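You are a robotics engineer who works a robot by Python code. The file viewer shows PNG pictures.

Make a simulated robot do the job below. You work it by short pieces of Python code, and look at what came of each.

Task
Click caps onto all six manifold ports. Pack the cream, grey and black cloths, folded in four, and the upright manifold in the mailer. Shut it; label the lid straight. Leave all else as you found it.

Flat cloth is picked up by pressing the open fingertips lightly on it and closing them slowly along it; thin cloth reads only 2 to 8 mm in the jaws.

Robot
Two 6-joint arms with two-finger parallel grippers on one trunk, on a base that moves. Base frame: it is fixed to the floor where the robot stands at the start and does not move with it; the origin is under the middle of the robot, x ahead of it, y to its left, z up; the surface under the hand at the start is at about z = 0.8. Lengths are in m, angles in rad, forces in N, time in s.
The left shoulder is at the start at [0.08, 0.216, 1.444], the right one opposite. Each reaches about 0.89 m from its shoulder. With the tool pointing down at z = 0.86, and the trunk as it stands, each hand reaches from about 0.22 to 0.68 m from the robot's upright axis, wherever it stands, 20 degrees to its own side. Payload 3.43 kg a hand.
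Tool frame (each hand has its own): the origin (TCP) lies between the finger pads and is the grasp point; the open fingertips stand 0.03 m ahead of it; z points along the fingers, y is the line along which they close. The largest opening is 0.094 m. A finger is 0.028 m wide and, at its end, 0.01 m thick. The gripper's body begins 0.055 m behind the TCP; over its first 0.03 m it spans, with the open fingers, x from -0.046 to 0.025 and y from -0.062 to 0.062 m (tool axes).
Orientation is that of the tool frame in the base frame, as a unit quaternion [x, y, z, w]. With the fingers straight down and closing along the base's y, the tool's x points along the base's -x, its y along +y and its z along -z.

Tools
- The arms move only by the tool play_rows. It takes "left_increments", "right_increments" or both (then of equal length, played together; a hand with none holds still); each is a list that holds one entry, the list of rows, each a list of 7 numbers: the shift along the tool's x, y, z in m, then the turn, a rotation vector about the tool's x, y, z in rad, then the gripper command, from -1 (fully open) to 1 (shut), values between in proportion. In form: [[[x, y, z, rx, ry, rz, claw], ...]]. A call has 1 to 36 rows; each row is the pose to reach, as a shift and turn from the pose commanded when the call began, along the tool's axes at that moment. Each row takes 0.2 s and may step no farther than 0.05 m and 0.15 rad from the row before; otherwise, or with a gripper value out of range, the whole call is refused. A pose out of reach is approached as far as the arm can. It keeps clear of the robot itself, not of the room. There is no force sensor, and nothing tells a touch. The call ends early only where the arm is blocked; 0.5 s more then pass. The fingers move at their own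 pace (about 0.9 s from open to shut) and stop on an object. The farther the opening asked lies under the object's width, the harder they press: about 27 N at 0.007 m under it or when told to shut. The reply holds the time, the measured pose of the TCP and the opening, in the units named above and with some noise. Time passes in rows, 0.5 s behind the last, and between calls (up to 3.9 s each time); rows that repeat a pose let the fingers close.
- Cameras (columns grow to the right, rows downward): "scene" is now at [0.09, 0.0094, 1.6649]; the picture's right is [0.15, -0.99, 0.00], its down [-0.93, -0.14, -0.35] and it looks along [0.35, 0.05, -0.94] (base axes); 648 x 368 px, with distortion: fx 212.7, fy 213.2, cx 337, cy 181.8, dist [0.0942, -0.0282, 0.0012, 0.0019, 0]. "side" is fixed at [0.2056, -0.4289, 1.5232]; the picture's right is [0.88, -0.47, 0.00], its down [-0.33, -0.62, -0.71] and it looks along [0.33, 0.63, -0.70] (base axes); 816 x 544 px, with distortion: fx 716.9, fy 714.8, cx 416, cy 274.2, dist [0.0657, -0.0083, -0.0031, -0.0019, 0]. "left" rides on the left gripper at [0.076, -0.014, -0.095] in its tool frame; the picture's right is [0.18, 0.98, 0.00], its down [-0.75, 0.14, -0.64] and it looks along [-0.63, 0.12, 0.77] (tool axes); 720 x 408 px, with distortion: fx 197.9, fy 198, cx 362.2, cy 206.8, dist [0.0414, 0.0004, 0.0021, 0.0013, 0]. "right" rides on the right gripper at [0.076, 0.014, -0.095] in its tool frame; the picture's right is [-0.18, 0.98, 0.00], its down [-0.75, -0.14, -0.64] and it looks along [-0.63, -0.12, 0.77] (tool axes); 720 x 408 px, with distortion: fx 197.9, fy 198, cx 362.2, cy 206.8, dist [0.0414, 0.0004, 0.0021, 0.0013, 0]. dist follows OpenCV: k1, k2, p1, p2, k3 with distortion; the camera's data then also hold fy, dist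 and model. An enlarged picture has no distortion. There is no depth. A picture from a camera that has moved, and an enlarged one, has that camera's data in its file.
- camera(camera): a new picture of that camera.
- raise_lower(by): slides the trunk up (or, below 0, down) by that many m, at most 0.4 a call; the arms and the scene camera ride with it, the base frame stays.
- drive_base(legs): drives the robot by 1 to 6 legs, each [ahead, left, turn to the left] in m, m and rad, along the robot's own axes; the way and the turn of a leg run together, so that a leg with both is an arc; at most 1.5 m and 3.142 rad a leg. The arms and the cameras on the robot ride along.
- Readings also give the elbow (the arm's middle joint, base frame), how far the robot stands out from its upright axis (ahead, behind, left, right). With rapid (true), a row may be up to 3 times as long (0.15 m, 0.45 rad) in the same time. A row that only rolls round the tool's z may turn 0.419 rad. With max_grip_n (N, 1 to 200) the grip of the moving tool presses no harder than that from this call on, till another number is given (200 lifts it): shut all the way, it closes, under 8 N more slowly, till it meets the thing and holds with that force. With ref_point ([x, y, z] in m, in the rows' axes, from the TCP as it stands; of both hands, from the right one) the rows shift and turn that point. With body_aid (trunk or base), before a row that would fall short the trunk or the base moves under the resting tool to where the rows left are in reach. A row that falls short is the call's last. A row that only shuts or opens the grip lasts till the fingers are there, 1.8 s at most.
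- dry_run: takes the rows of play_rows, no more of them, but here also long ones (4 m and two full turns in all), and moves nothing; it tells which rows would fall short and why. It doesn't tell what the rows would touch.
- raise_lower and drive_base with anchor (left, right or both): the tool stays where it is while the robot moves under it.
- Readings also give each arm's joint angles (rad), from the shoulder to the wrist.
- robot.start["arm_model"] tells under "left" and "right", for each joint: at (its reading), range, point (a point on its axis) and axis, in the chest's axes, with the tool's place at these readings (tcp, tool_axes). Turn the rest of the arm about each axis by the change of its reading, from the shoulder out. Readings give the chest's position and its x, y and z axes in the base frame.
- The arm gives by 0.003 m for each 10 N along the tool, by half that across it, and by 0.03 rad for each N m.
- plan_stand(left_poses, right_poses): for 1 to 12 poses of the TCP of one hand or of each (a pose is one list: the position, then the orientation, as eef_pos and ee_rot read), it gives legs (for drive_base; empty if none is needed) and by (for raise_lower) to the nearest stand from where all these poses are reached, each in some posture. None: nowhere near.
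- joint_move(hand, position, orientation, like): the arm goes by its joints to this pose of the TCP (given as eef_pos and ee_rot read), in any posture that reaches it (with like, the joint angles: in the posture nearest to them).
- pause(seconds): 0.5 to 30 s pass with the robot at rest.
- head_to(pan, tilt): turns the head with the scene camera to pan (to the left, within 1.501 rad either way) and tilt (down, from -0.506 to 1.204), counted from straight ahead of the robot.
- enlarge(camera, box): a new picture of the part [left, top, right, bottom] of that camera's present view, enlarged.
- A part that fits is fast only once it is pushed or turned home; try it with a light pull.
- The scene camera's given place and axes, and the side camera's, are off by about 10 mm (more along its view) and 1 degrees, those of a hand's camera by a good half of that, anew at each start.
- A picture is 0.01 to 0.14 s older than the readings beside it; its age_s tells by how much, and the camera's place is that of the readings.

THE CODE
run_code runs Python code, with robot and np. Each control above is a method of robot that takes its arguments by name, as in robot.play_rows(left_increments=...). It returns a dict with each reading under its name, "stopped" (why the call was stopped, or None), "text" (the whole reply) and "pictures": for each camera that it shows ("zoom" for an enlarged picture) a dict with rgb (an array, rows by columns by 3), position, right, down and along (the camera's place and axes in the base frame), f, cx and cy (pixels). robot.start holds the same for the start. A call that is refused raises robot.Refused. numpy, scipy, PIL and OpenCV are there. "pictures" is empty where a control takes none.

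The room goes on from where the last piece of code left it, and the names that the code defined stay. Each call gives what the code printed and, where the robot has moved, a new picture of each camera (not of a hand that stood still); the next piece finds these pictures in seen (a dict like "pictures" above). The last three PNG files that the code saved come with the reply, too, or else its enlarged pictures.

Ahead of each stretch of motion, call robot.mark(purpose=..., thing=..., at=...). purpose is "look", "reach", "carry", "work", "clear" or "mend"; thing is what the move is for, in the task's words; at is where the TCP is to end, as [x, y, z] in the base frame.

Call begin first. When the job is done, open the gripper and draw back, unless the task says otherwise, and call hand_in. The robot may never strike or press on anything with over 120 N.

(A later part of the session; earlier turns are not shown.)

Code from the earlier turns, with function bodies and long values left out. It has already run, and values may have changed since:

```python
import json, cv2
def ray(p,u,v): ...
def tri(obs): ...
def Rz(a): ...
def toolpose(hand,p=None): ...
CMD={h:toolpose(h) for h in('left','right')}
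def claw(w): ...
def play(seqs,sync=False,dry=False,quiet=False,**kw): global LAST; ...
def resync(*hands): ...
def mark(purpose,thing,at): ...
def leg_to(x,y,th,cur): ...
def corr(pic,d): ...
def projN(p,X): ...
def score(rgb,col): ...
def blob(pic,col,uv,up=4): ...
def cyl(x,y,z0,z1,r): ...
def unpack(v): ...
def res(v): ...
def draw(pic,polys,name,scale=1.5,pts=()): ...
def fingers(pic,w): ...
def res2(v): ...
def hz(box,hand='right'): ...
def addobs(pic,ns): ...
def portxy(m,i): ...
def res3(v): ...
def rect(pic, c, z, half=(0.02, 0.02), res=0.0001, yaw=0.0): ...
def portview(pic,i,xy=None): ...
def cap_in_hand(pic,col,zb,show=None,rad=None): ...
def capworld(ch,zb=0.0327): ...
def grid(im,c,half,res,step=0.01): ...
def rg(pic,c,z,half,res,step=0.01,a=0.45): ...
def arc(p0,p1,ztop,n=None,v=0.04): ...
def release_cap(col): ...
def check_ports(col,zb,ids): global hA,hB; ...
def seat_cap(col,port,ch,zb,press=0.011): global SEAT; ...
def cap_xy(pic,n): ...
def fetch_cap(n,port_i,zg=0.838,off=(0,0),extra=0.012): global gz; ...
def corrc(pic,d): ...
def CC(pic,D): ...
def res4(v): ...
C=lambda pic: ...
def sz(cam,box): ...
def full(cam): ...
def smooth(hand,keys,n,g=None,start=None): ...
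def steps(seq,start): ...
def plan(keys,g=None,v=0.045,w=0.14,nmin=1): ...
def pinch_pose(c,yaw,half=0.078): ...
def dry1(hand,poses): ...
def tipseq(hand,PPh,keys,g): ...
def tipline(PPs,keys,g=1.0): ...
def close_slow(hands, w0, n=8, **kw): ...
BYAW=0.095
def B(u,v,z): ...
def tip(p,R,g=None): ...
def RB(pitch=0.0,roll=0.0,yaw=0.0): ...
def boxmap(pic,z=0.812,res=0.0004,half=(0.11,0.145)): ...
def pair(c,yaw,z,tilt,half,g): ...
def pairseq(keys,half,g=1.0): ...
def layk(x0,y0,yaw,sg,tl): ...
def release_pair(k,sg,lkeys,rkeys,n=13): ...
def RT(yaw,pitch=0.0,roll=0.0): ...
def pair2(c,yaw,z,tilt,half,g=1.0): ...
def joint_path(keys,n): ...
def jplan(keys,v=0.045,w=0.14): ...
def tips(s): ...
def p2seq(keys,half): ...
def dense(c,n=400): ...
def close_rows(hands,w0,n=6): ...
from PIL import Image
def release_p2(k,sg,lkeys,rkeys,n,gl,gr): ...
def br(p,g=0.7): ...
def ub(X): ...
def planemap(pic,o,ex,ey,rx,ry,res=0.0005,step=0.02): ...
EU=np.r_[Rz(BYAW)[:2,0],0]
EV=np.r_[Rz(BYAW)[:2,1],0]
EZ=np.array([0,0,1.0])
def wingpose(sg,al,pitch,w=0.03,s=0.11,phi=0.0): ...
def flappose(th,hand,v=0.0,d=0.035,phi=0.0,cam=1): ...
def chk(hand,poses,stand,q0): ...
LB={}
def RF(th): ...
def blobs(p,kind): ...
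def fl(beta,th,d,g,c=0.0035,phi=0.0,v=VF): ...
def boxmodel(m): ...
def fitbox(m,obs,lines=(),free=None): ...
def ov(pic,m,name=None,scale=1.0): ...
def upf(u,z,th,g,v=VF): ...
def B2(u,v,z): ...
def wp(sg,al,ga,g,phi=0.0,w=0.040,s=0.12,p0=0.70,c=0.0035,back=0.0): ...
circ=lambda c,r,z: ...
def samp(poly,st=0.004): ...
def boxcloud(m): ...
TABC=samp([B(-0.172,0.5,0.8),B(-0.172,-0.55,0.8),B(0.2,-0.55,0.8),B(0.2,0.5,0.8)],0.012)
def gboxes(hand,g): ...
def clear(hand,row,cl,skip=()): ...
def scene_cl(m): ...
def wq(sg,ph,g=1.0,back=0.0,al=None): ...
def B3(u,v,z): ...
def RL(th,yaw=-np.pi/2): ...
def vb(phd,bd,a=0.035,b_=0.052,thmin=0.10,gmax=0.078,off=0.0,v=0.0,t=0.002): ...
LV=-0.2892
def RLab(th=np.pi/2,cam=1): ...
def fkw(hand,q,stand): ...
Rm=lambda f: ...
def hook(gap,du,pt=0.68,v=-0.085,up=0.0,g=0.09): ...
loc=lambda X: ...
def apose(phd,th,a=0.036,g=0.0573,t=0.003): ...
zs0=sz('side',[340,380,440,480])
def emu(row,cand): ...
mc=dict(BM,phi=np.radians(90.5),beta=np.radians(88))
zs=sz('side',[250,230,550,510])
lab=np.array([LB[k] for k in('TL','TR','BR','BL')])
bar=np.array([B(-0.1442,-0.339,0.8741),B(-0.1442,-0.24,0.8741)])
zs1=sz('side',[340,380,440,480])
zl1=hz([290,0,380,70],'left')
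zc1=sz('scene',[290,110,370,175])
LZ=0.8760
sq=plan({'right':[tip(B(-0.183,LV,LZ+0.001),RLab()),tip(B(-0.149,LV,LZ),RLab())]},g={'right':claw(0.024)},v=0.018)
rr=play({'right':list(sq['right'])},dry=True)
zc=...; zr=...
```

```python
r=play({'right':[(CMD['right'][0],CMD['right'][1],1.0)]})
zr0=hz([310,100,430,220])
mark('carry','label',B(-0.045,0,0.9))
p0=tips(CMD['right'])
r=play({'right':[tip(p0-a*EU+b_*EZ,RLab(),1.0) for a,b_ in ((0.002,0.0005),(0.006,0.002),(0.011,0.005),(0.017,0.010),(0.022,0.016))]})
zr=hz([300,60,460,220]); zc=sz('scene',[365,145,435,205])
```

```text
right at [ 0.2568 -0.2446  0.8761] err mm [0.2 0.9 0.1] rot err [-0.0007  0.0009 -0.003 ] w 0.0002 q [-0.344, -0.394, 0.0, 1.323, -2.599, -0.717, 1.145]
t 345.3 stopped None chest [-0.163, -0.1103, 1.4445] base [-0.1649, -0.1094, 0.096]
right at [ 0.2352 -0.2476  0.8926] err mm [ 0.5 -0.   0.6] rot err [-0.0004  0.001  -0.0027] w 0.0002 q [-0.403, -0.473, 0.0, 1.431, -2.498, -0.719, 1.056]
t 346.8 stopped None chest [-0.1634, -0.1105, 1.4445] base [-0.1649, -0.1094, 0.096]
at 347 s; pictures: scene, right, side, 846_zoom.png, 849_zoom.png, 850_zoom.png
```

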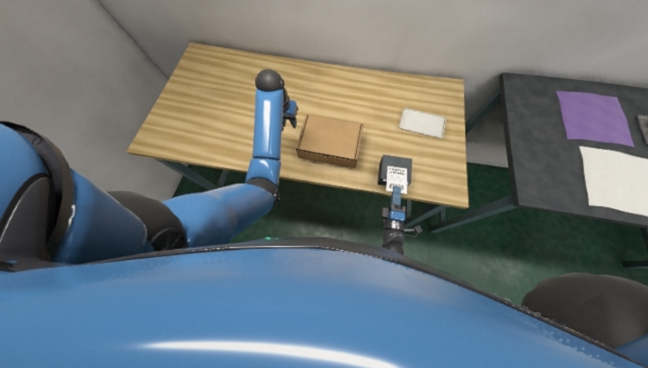

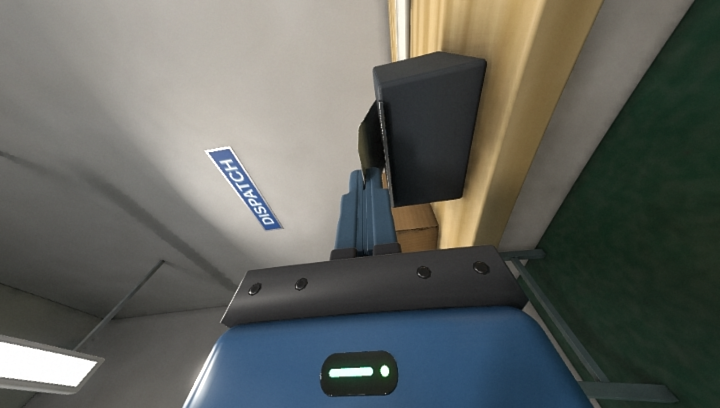

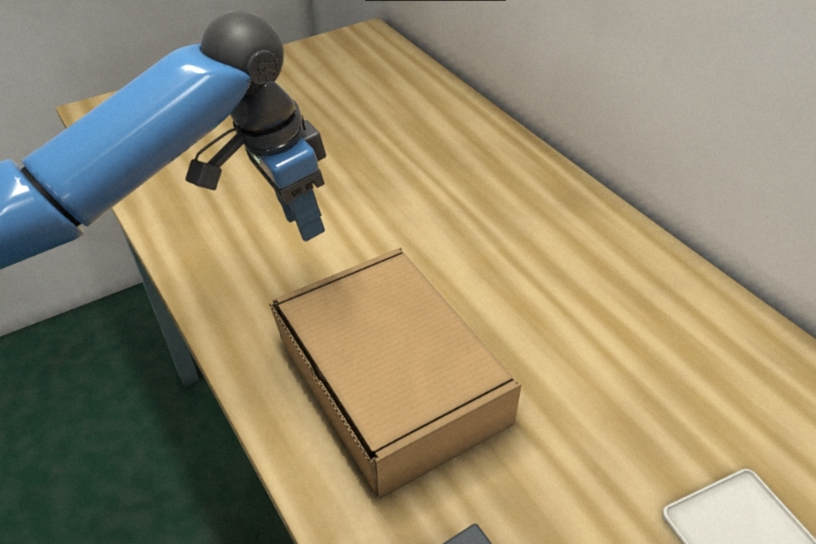

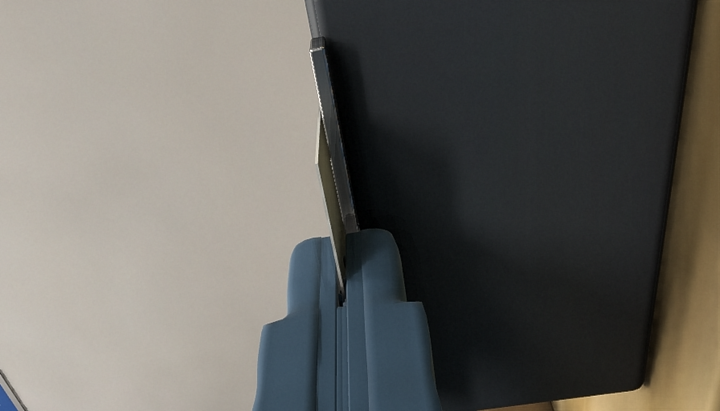

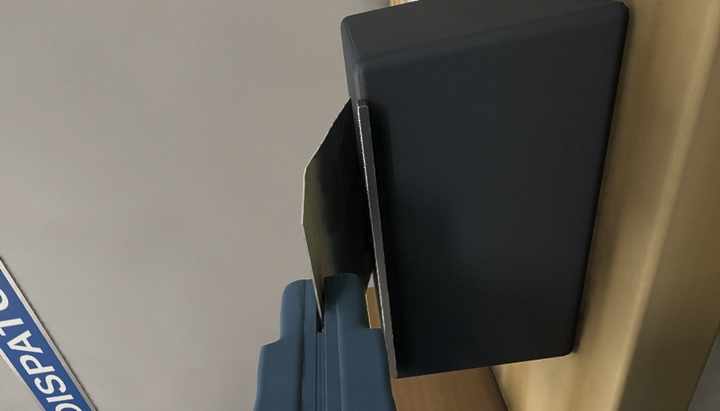

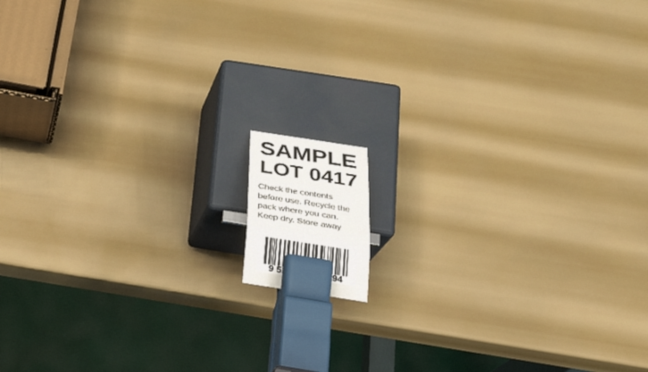

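```python
def onplane(pic,u,v,p0,n):
    o,d=ray(C(pic),u,v); return o+d*((np.array(p0)-o)@n)/(d@n)
zr2=hz([345,85,405,185]); Image.fromarray(br(zr2,0.5)).save('a.png')
for px in [(303,224),(305,172),(318,148),(333,122),(352,98)]:
    print(px,ub(onplane(zr,*px,B(0,-0.3275,0),EV)))
zc2=sz('scene',[378,160,416,200]); Image.fromarray(zc2['rgb']).resize((1296,744),Image.LANCZOS).save('b.png')
p1=tips(CMD['right'])
for dz,th in ((0.0,1.57),(0.02,1.5),(0.03,1.4)):
    rr=play({'right':[tip(p1-a*EU+dz*a/0.09*EZ,RLab(1.5708+(th-1.5708)*a/0.09),1.0) for a in np.linspace(0.01,0.09,9)]},dry=True)
```

```text
(303, 224) [-0.19   -0.3275  0.892 ]
(305, 172) [-0.1557 -0.3275  0.8922]
(318, 148) [-0.1364 -0.3275  0.8886]
(333, 122) [-0.1109 -0.3275  0.8834]
(352, 98) [-0.0829 -0.3275  0.8755]
dry 9 every row is in reach
dry 9 every row is in reach
dry 9 every row is in reach
at 347 s; pictures: scene, side, a.png, b.png
```

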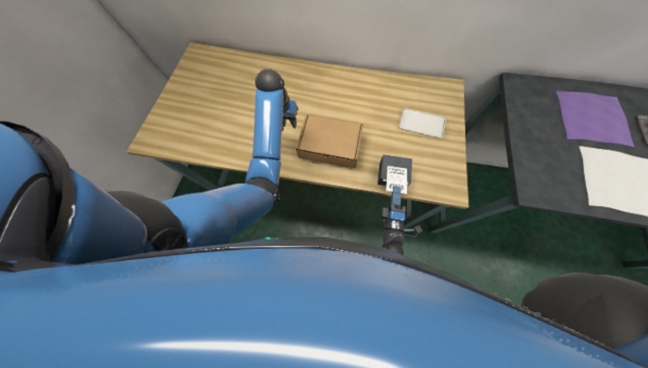

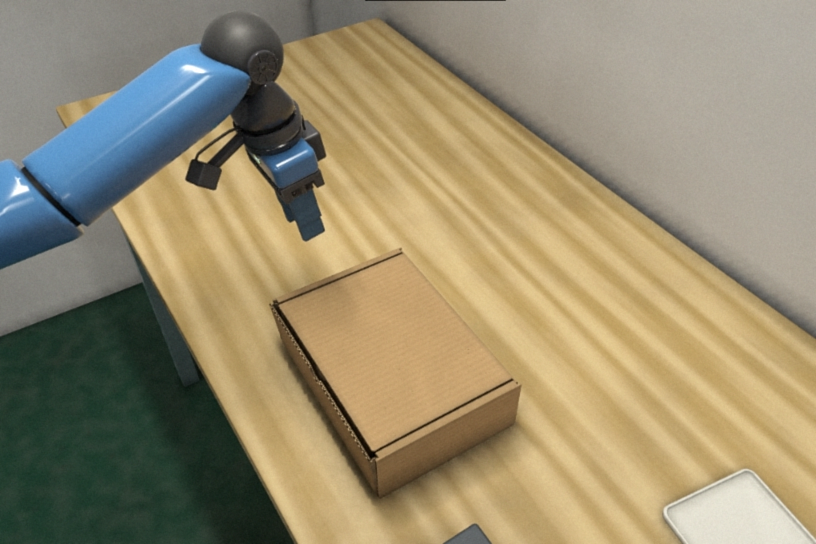

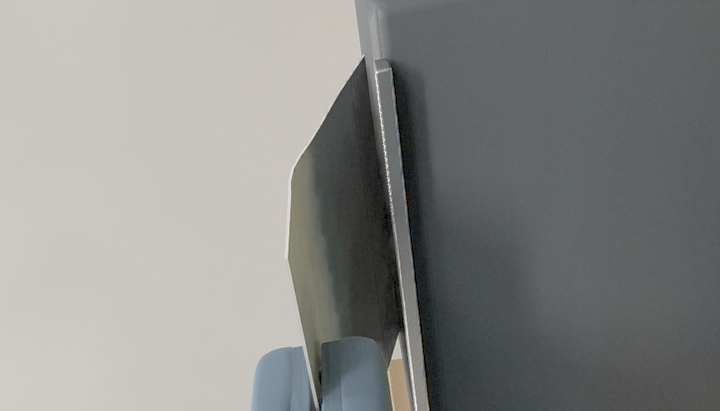

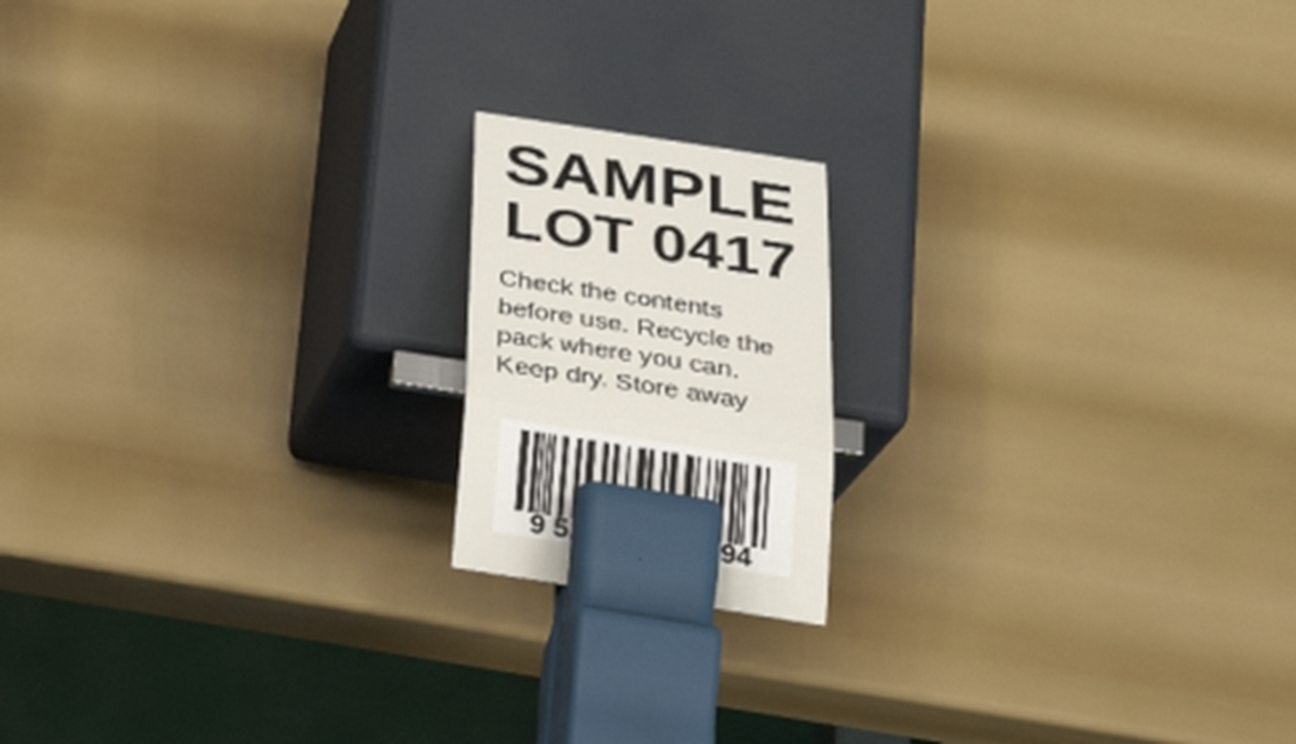

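```python
keys=[tip(B(-0.176,-0.287,0.918),RLab()),tip(B(-0.155,-0.235,0.942),RLab(1.55)),tip(B(-0.09,-0.10,0.946),RLab(1.53)),tip(B(-0.022,-0.003,0.936),RLab(1.50))]
sq=plan({'right':keys},v=0.03)
print([clear('right',r_,boxcloud(mc)) for r_ in sq['right']][-5:])
rr=play({'right':list(sq['right'])},dry=True)
if 'every row is in reach' in rr['text']:
    mark('carry','label',sq['right'][-1][0]); r=play(sq)
    zs=sz('side',[250,230,550,510]); zc=sz('scene',[290,105,375,180]); zr=hz([320,80,440,220]); zl=full('left')
```

```text
[(54.8, ('walls', 'f+')), (50.0, ('walls', 'f+u')), (45.7, ('walls', 'f+u')), (44.1, ('walls', 'f+u')), (41.1, ('walls', 'hous'))]
dry 15 every row is in reach
right at [0.3562 0.0526 0.9384] err mm [0.2 1.1 0.3] rot err [-0.0015 -0.0002 -0.0015] w 0.0002 q [-0.927, 0.262, 0.0, 0.932, -1.763, -0.949, 0.415]
t 350.1 stopped None chest [-0.1626, -0.1099, 1.4445] base [-0.1648, -0.1094, 0.096]
at 350 s; pictures: scene, right, side, 861_zoom.png, 862_zoom.png, 863_zoom.png
```

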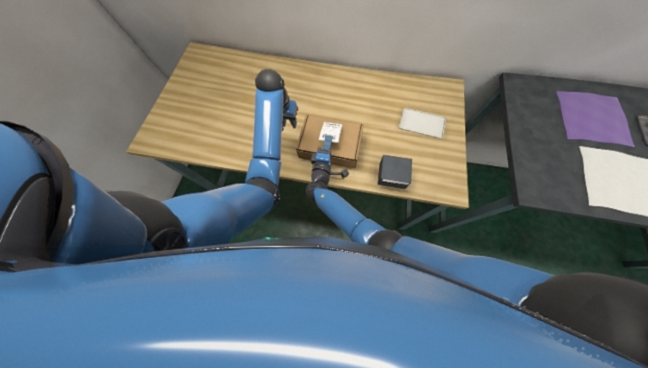

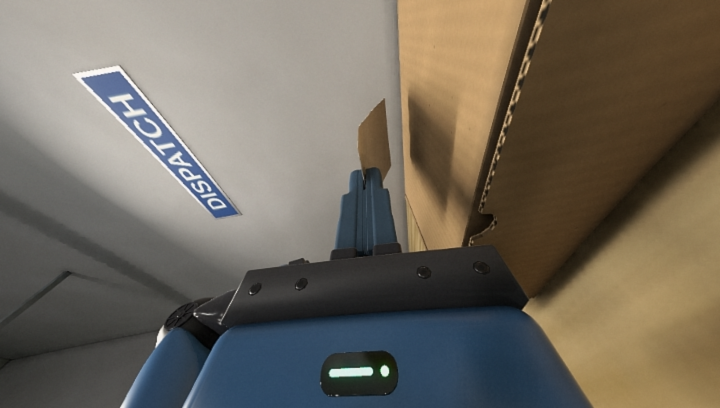

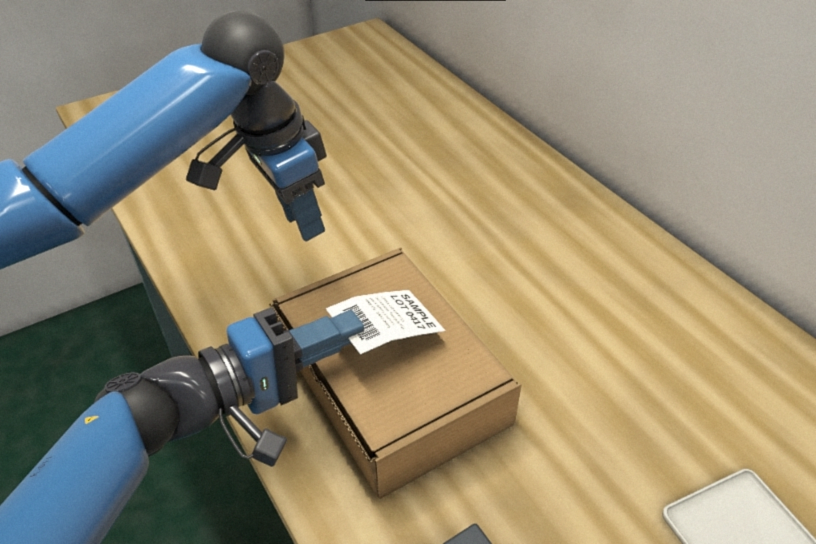

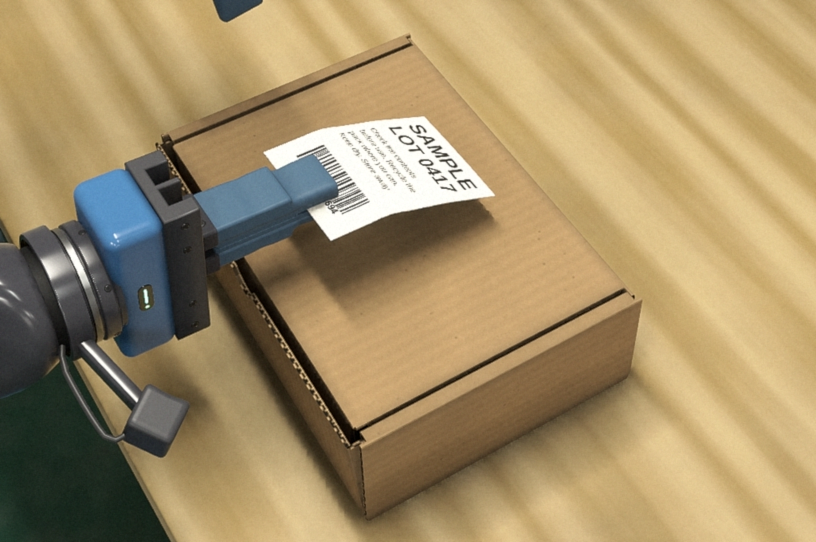

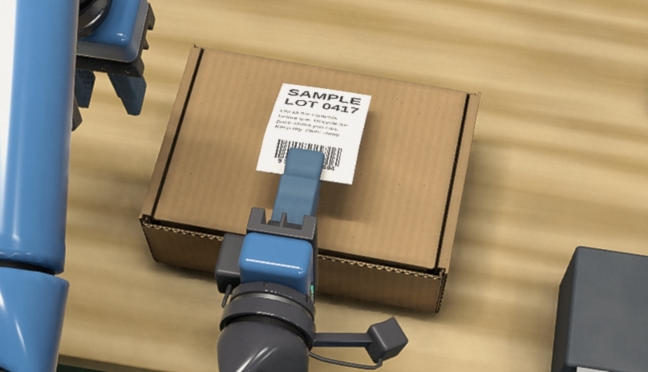

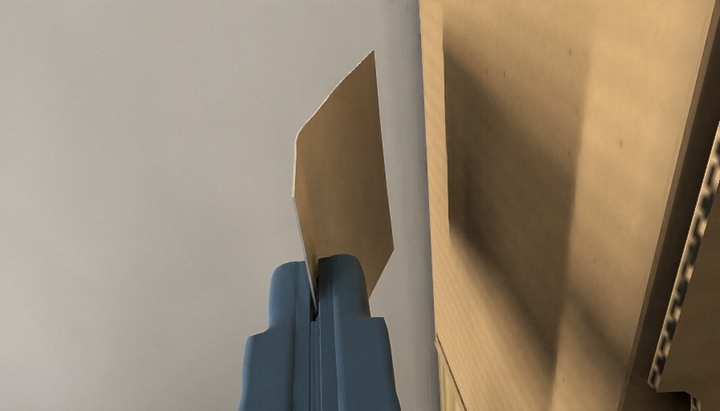

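```python
L2={}
for n,obs in dict(TL=[(C(zs),428,117),(C(zc),282.5,83),(C(zr),394,248)],TR=[(C(zs),494,195.5),(C(zc),371,95.5),(C(zr),373.5,50)],BR=[(C(zs),330.5,239.5),(C(zc),352,184),(C(zr),293,198)],BL=[(C(zs),264,152),(C(zc),256,170.5)],
  lidFR=[(C(zs),355,430),(C(zc),435,268)],lidFL=[(C(zs),174,145),(C(zc),154,221)],lidBR=[(C(zs),623,289),(C(zc),467,93)],lidBL=[(C(zs),412,46),(C(zc),204,49)]).items():
    X,e=tri(obs); L2[n]=X; print(n,ub(X),np.round(e,4))
an=lambda a,b_: np.degrees(np.arctan2(*( (ub(L2[b_])-ub(L2[a]))[[1,0]] )))
print('label sides',an('BL','TL'),an('BR','TR'),'ends',an('TR','TL')-90,an('BR','BL')-90)
print('lid sides',an('lidFL','lidBL'),an('lidFR','lidBR'),'ends',an('lidBR','lidBL')-90,an('lidFR','lidFL')-90)
print('lid centre',ub(np.mean([L2[k] for k in('lidFR','lidFL','lidBR','lidBL')],0)),'tips',ub(tips(toolpose('right'))))
im=rect(C(zc),B(0.02,0,0)[:2],0.8805,(0.11,0.145),0.0004,BYAW); im2=rect(C(zs),B(0.02,0,0)[:2],0.8805,(0.11,0.145),0.0004,BYAW)
Image.fromarray(np.hstack([im,im2])).save('a.png')
```

```text
TL [0.0675 0.0354 0.9039] [0.0017 0.001  0.0012]
TR [ 0.0659 -0.0403  0.905 ] [0.0006 0.0002 0.0007]
BR [-0.0412 -0.0412  0.9373] [0.0005 0.0006 0.0009]
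BL [-0.0409  0.0347  0.9359] [0.0004 0.0004]
lidFR [-0.0728 -0.1164  0.8801] [0.0001 0.0001]
lidFL [-0.0659  0.121   0.8766] [0.0018 0.0018]
lidBR [ 0.1006 -0.1205  0.8801] [0.0004 0.0004]
lidBL [0.1079 0.1159 0.8788] [0.0002 0.0002]
label sides 0.36998605335143875 0.4814658058383514 ends -1.2108269447623883 -0.226464352341182
lid sides -1.6808092503869831 -1.3544921153361675 ends -1.7687238601412503 -1.664825658960524
lid centre [0.0174 0.     0.8789] tips [-0.0217 -0.0019  0.9363]
at 350 s; pictures: a.png
```

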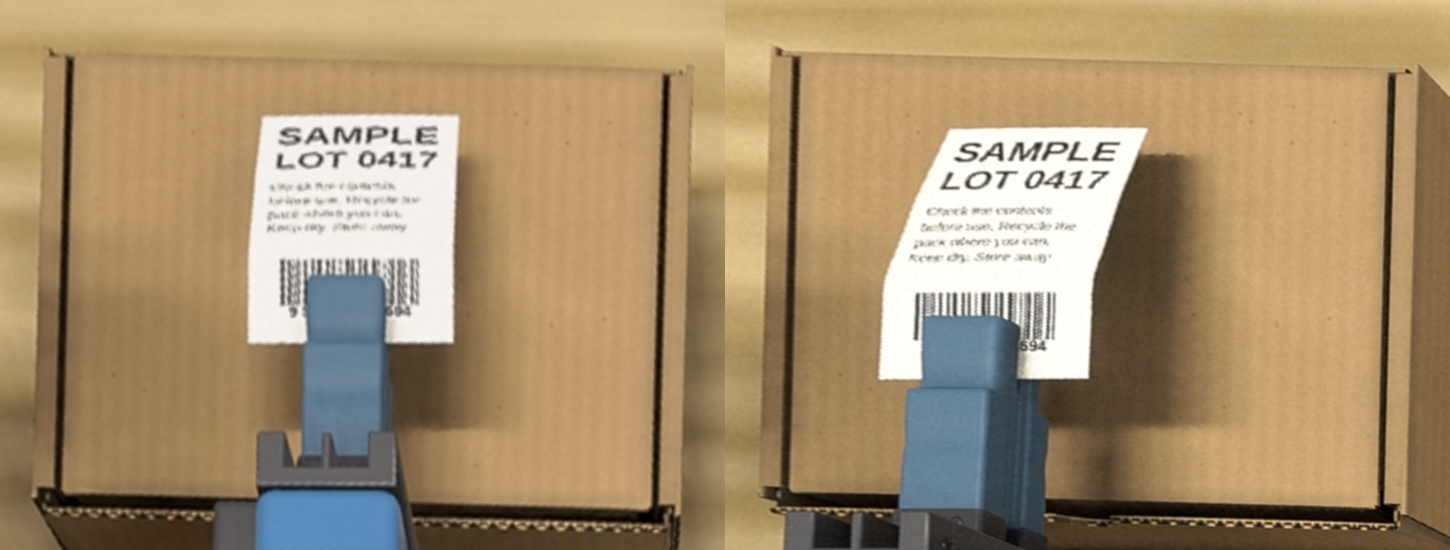

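```python
LY=np.radians(-1.6); LC=B(0.0174,-0.0003,0); ZL=0.880
def Lp(u,v,z): return LC+Rz(BYAW+LY)@[u,v,z]
def RR(th): return Rz(np.radians(-1.8))@RLab(th)
def RP(p=0.0): return RB(p,0,LY)
far=0.057
rws=[(far-0.0884,0.050,1.50),(far-0.0884,0.040,1.50),(far-0.0886,0.032,1.50),(far-0.0900,0.026,1.49),(far-0.0911,0.021,1.48),(far-0.0916,0.0175,1.47)]
sqr=[tip(Lp(u,0.0003,ZL+h_),RR(th),1.0) for u,h_,th in rws]
sql=smooth('left',[tip(Lp(0.02,0.08,0.945),RP(0.08)),tip(Lp(0.043,0.005,0.925),RP(0.0)),tip(Lp(0.043,0,0.905),RP(0.0))],9,claw(0.03))
print(steps(sqr,CMD['right']),steps(sql,CMD['left']),[clear('right',r_,boxcloud(dict(mc,du=0.0155,dy=LY))) for r_ in sqr])
sq={'right':sqr,'left':sql}
rr=play({h:list(sq[h]) for h in sq},dry=True)
if 'every row is in reach' in rr['text']:
    mark('carry','label',sqr[-1][0]); r=play(sq)
    zs=sz('side',[250,230,550,510]); zc=sz('scene',[290,105,375,180]); zr=hz([320,80,440,220]); zl=full('left')
```

```text
(np.float64(0.011125057319091091), 0.031415926535897906) (np.float64(0.028514149341907342), 0.023765744564518534) [(29.2, ('walls', 'hous')), (27.1, ('lid', 'f+u')), (19.1, ('lid', 'f+u')), (13.5, ('lid', 'f+u')), (8.8, ('lid', 'f+u')), (5.6, ('lid', 'f+u'))]
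dry 9 every row is in reach
right at [0.3603 0.057  0.9001] err mm [-0.1  0.2 -0.4] rot err [-0.0023 -0.0013  0.004 ] w 0.0002 q [-0.93, 0.408, 0.0, 0.578, -1.85, -1.009, 0.634]
left at [0.4684 0.0643 0.9353] err mm [0.8 0.7 0.3] rot err [-0.0031 -0.0011  0.0016] w 0.0304 q [-0.176, 0.686, 0.0, 0.855, 0.003, -1.539, 0.15]
t 353.1 stopped None chest [-0.1628, -0.1103, 1.4445] base [-0.1648, -0.1094, 0.096]
at 353 s; pictures: scene, right, left, side, 871_zoom.png, 872_zoom.png, 873_zoom.png
```

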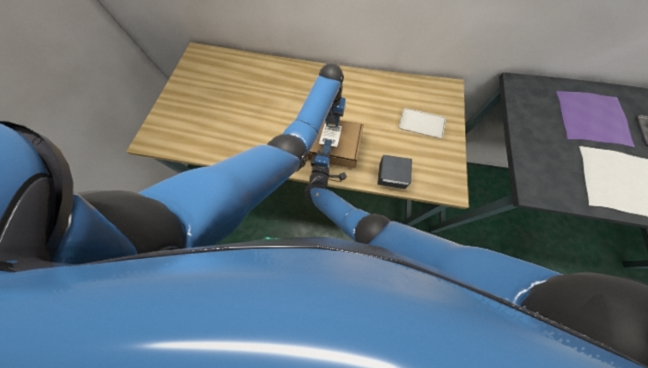

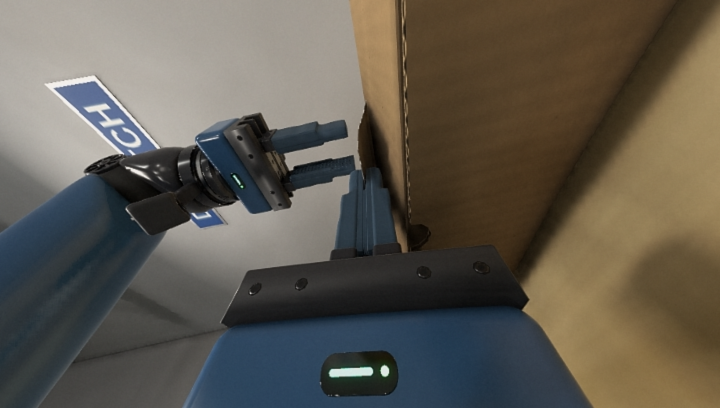

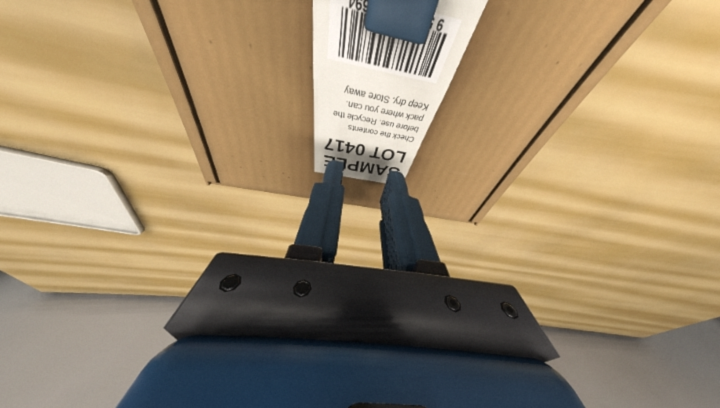

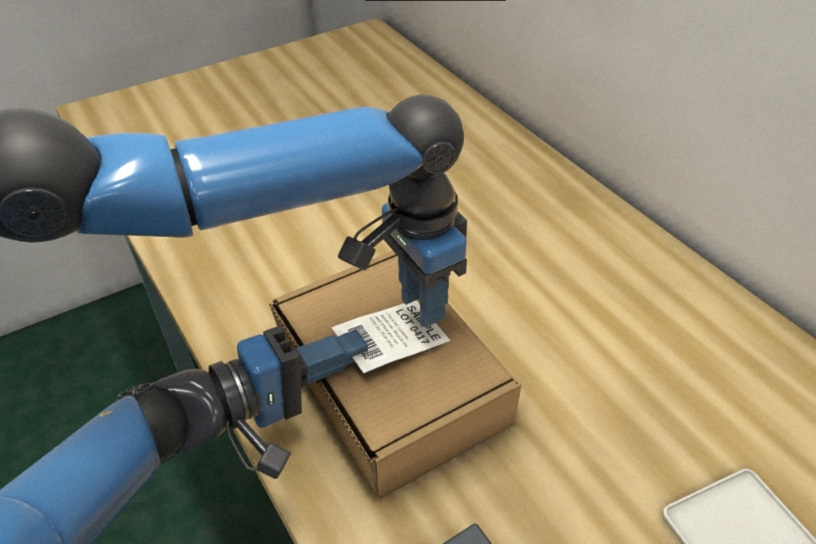

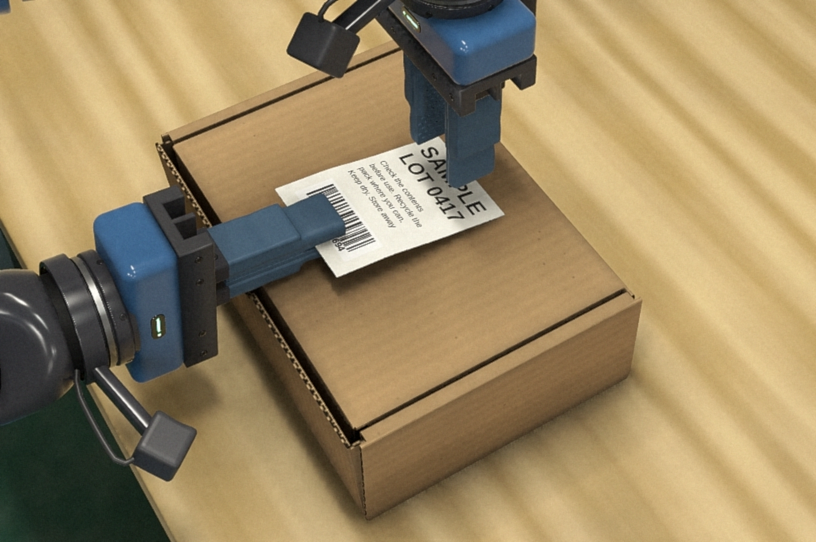

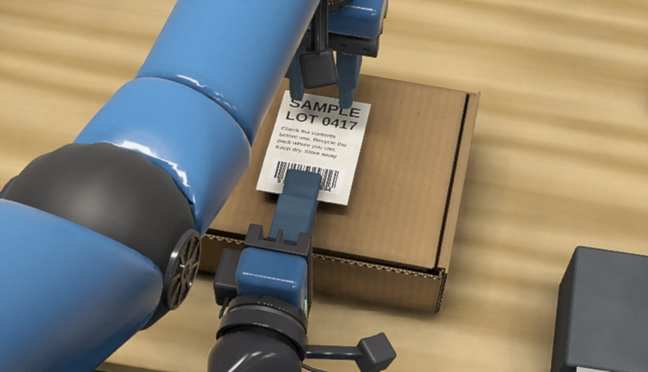

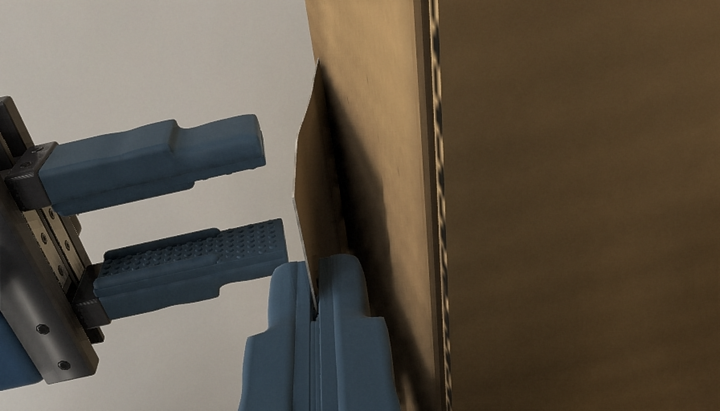

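```python
zl2=hz([190,0,660,240],'left')
def lidmap(p,z=ZL): return rect(C(p),LC[:2],z,(0.10,0.135),0.0003,BYAW+LY)
im=lidmap(zl2); g=im.copy()
for u in (-0.087,-0.057,0.057,0.087): i=int(round((0.10-u)/0.0003)); cv2.line(g,(0,i),(g.shape[1],i),(255,0,0),1)
for v in (-0.118,-0.038,0.038,0.118): j=int(round((0.135-v)/0.0003)); cv2.line(g,(j,0),(j,g.shape[0]),(255,0,0),1)
Image.fromarray(cv2.addWeighted(g,0.5,im,0.5,0)).save('a.png')
lo=lambda X: np.round(Rz(-BYAW-LY)@(X-LC),4)
for n,obs in dict(TR=[(C(zs),504,213),(C(zc),371,104),(C(zr),319,59)],BR=[(C(zs),336,277.5),(C(zc),347,205),(C(zr),293,198)],BL=[(C(zs),275,187.5),(C(zc),256,190)]).items():
    X,e=tri(obs); print(n,lo(X),np.round(e,4))
```

```text
TR [ 0.0582 -0.0373  0.8816] [0.0004 0.0008 0.0008]
BR [-0.0545 -0.0387  0.8986] [0.0005 0.0003 0.0008]
BL [-0.0543  0.0372  0.8982] [0.0008 0.0008]
at 353 s; pictures: a.png
```

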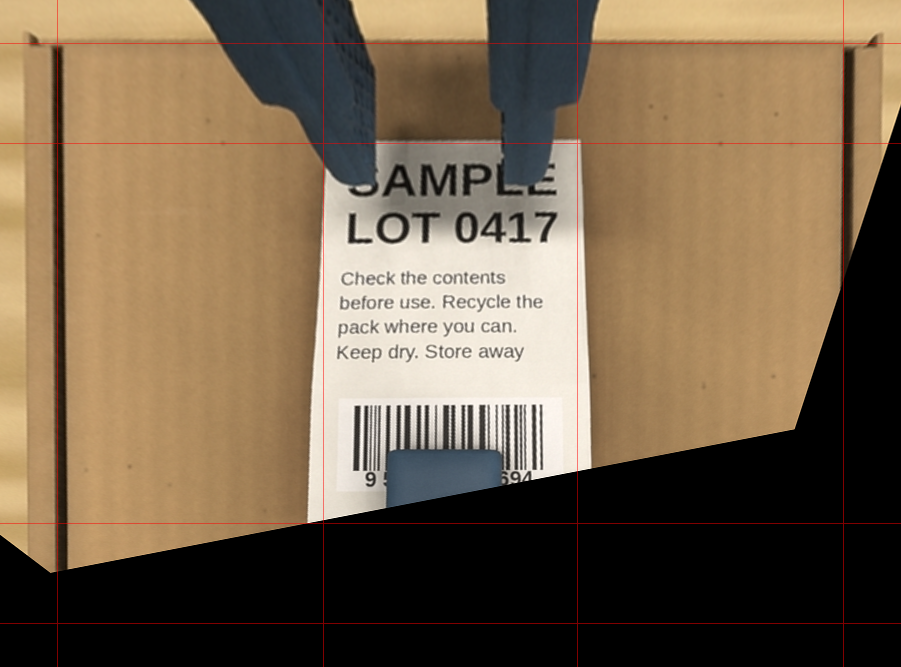

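```python
mark('work','label',tip(Lp(0.044,0,0.879),RP())[0])
r=play({'left':[tip(Lp(0.044,0,z),RP(),claw(0.03)) for z in (0.895,0.887,0.882,0.879)]})
zs=sz('side',[300,270,500,420]); zr=hz([320,80,440,220])
```

```text
left at [0.4691 0.0645 0.9107] err mm [0.4 0.8 1.7] rot err [-0.0024 -0.0005  0.0024] w 0.0304 q [-0.176, 0.717, 0.0, 0.719, 0.002, -1.435, 0.15]
t 354.2 stopped None chest [-0.1633, -0.1103, 1.4445] base [-0.1649, -0.1094, 0.096]
at 354 s; pictures: scene, left, side, 879_zoom.png, 880_zoom.png
```

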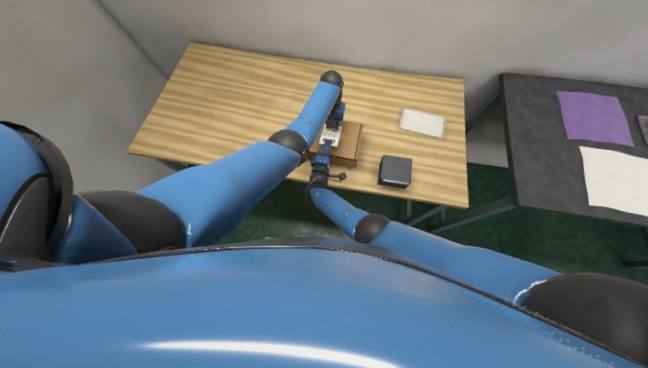

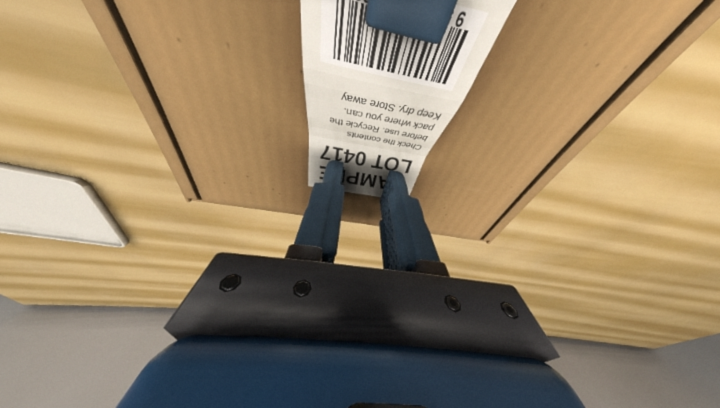

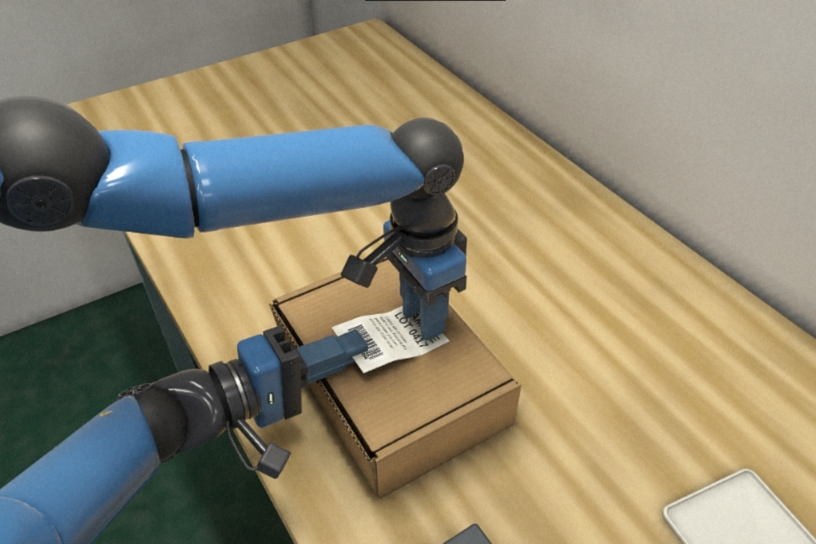

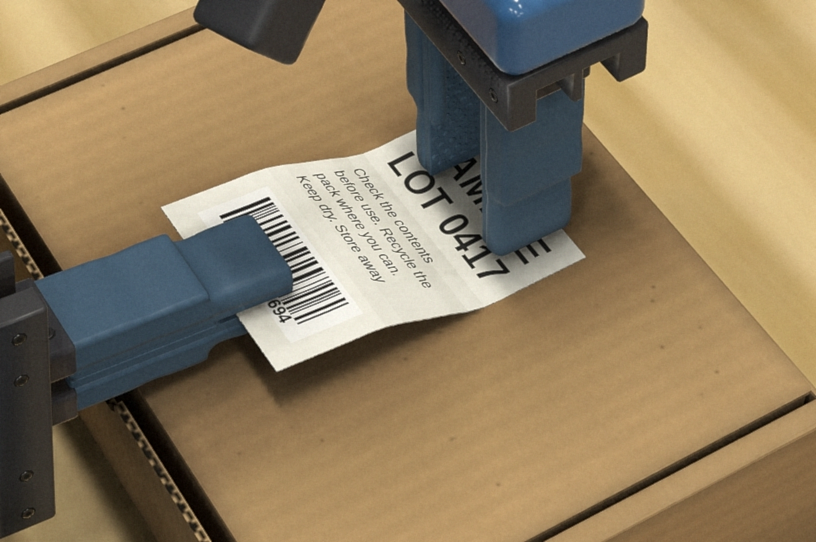

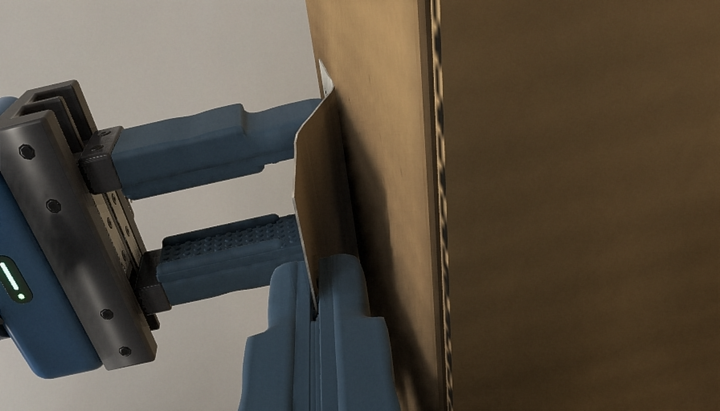

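```python
p0=tips(CMD['right']); R0=CMD['right'][1]; eu=Rz(BYAW+LY)[:,0]
sq=[tip(p0+0.0005*EZ,R0,claw(0.007))]+[tip(p0-a*eu+dz*EZ,R0,claw(0.007)) for a,dz in ((0.004,0.0005),(0.012,0.0005),(0.024,0.001),(0.042,0.002))]
sq+=[tip(Lp(u,0,z),RR(th),claw(0.007)) for u,z,th in ((-0.098,0.897,1.44),(-0.113,0.885,1.40),(-0.116,0.868,1.36),(-0.108,0.857,1.33))]
mw=dict(mc,du=0.0085,dy=LY)
print([clear('right',r_,dict(boxcloud(mw),table=TABC)) for r_ in sq],steps(sq,CMD['right']))
rr=play({'right':list(sq)},dry=True)
if 'every row is in reach' in rr['text']:
    mark('clear','label',sq[-1][0]); r=play({'right':sq})
    zs=sz('side',[280,270,500,470]); zl2=hz([190,0,660,240],'left'); zr=hz([320,80,440,220])
```

```text
[(2.6, ('lid', 'f+u')), (2.9, ('lid', 'f+u')), (2.7, ('lid', 'f+u')), (2.9, ('walls', 'f+u')), (6.2, ('walls', 'f+u')), (4.1, ('walls', 'f+')), (15.8, ('walls', 'f+')), (15.3, ('walls', 'f-')), (6.7, ('walls', 'f-'))] (np.float64(0.021358608142871664), 0.03999999999999998)
dry 9 right hand would fall short: row 5, 6, 7, 8, 9 (row 5: the arm would meet the robot's body; short by 0.01 m and 0.0 rad; no clear posture reaches the last pose from here; it does with the base 0.0 m ahead and 0.1 to the left; it does with the tool turned by [0.035, 0.192, 0.175] rad about the base axes; with body_aid the robot looks for a place from which the rows are in reach)
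at 354 s; pictures: scene, side
```

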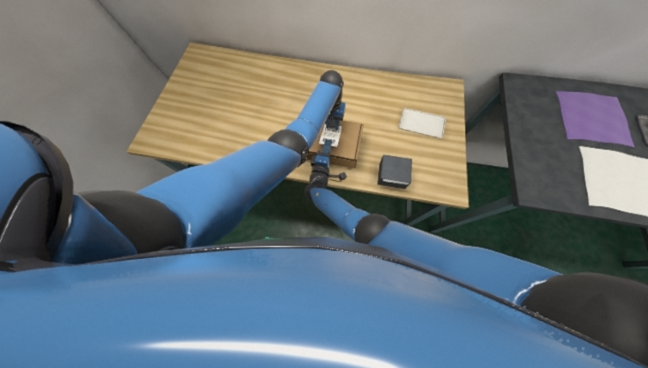

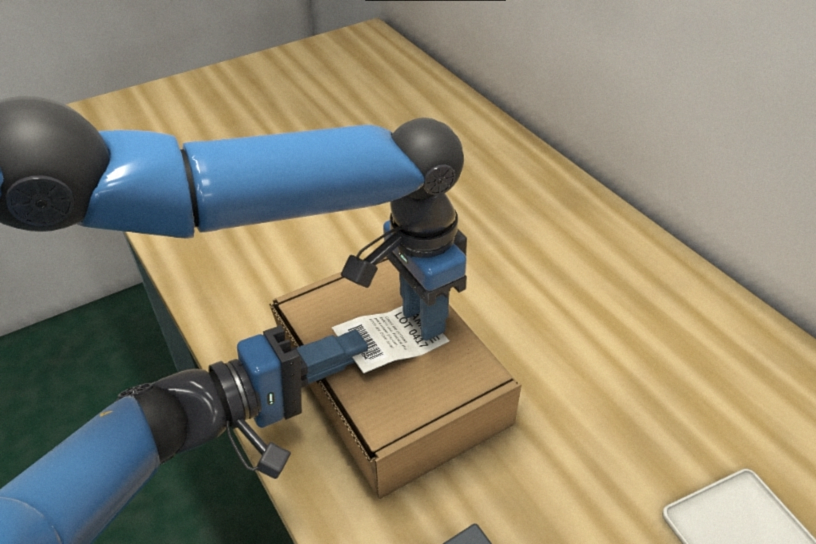

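```python
def RY(th,yaw): return Rz(yaw)@RR(th)
sq=[tip(p0+0.001*EZ,R0,claw(0.007))]+[tip(p0-a*eu+dz*EZ,Rz(yw)@R0,claw(0.007)) for a,dz,yw in ((0.004,0.001,0),(0.012,0.0012,0.0),(0.024,0.002,0.03),(0.042,0.004,0.11))]
sq+=[tip(Lp(u,0,z),RY(th,yw),claw(0.007)) for u,z,th,yw in ((-0.099,0.901,1.44,0.21),(-0.117,0.888,1.40,0.30),(-0.121,0.868,1.35,0.35),(-0.113,0.857,1.32,0.36))]
print([clear('right',r_,dict(boxcloud(mw),table=TABC)) for r_ in sq],steps(sq,CMD['right']))
rr=play({'right':list(sq)+[tip(Lp(-0.097,0,0.857),RY(1.32,0.36),claw(0.007))]},dry=True)
if 'every row is in reach' in rr['text']:
    mark('clear','label',sq[-1][0]); r=play({'right':sq})
    zs=sz('side',[280,270,500,470]); zl2=hz([190,0,660,240],'left'); zr=hz([320,80,440,220])
```

```text
[(3.1, ('lid', 'f+u')), (3.3, ('lid', 'f+u')), (3.4, ('lid', 'f+u')), (3.8, ('walls', 'f+u')), (6.1, ('walls', 'f+u')), (7.6, ('walls', 'f+')), (16.3, ('walls', 'f+')), (15.7, ('walls', 'f-')), (7.5, ('walls', 'f-'))] (np.float64(0.02207370569994432), 0.10439947252608779)
dry 10 every row is in reach
right at [0.2857 0.0416 0.8644] err mm [ 0.2  0.4 -0. ] rot err [ 0.0002 -0.0021 -0.001 ] w 0.0067 q [-0.934, 0.044, 0.0, 1.084, -1.784, -0.6, 0.424]
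t 356.4 stopped None chest [-0.1632, -0.1102, 1.4445] base [-0.1648, -0.1094, 0.096]
at 356 s; pictures: scene, right, side, 887_zoom.png, 888_zoom.png, 889_zoom.png
```

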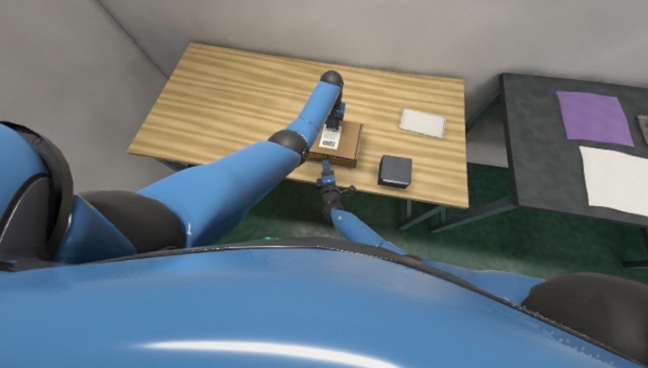

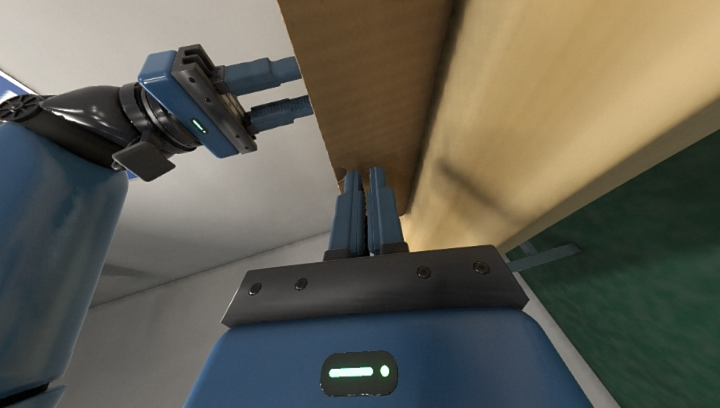

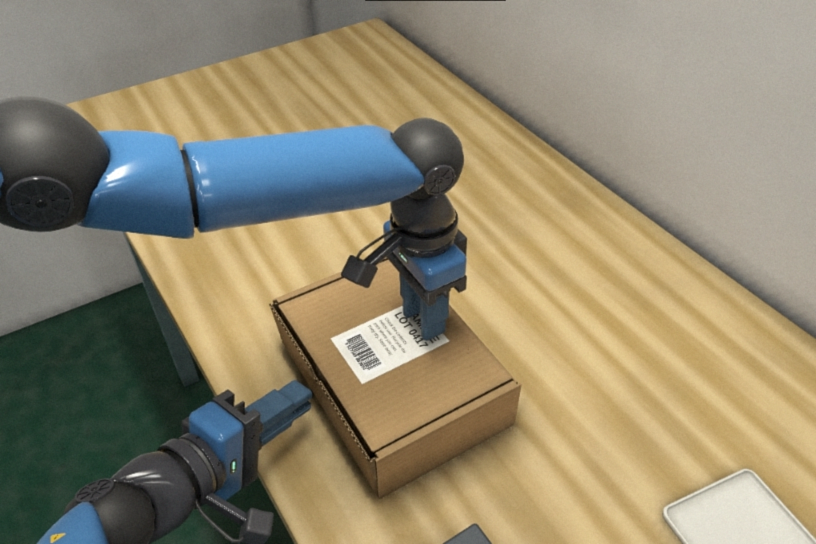

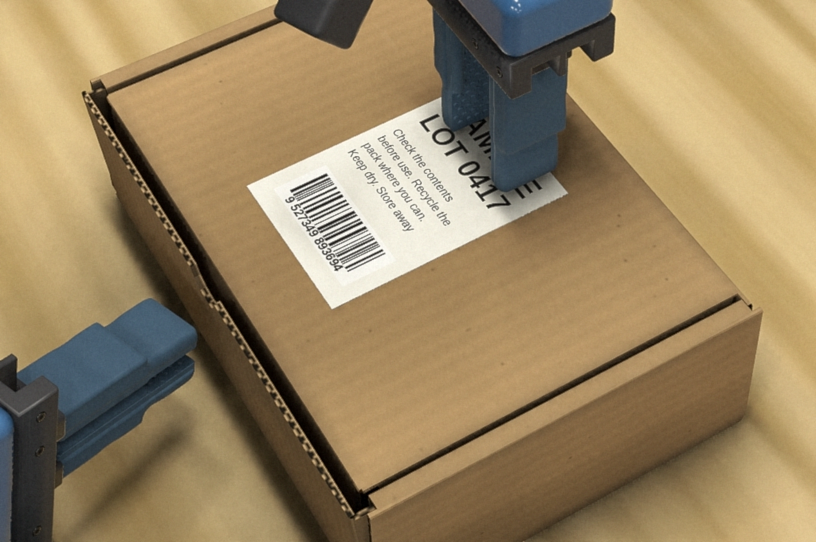

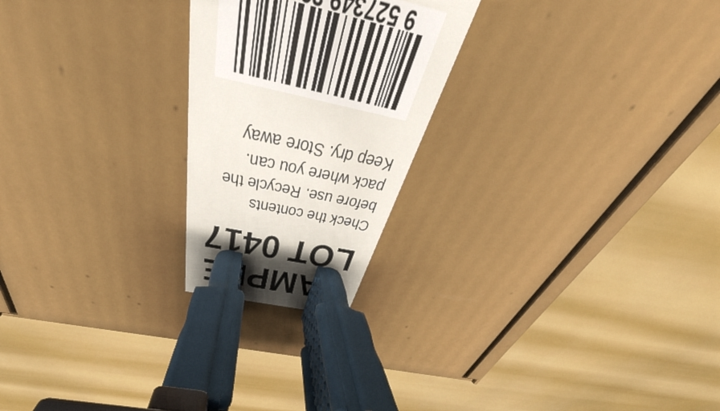

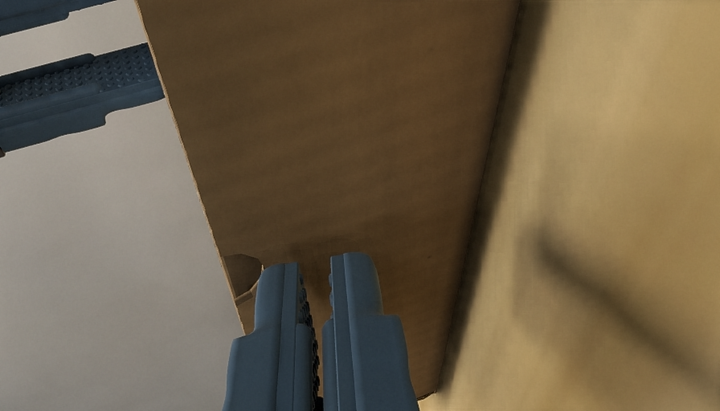

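```python
z2=sz('side',[345,430,405,500]); Image.fromarray(br(z2,0.8)).save('a.png')
im=rect(C(zs),LC[:2],0.8805,(0.11,0.14),0.0003,BYAW+LY); g=im.copy()
for u in (-0.1,-0.095,-0.09,-0.085,-0.057,0.057): i=int(round((0.11-u)/0.0003)); cv2.line(g,(0,i),(g.shape[1],i),(255,0,0),1)
for v in (-0.118,-0.038,0.038,0.118): j=int(round((0.14-v)/0.0003)); cv2.line(g,(j,0),(j,g.shape[0]),(255,0,0),1)
Image.fromarray(cv2.addWeighted(g,0.4,im,0.6,0)).save('b.png')
p,R=toolpose('right'); print([lo(p+R@[x,y,0.03]) for x in (0.014,-0.014) for y in (-0.0143,-0.0035)])
```

```text
[array([-0.1046, -0.0115,  0.8709]), array([-0.1071, -0.0125,  0.8604]), array([-0.1143,  0.0147,  0.8709]), array([-0.1168,  0.0138,  0.8604])]
at 356 s; pictures: a.png, b.png
```

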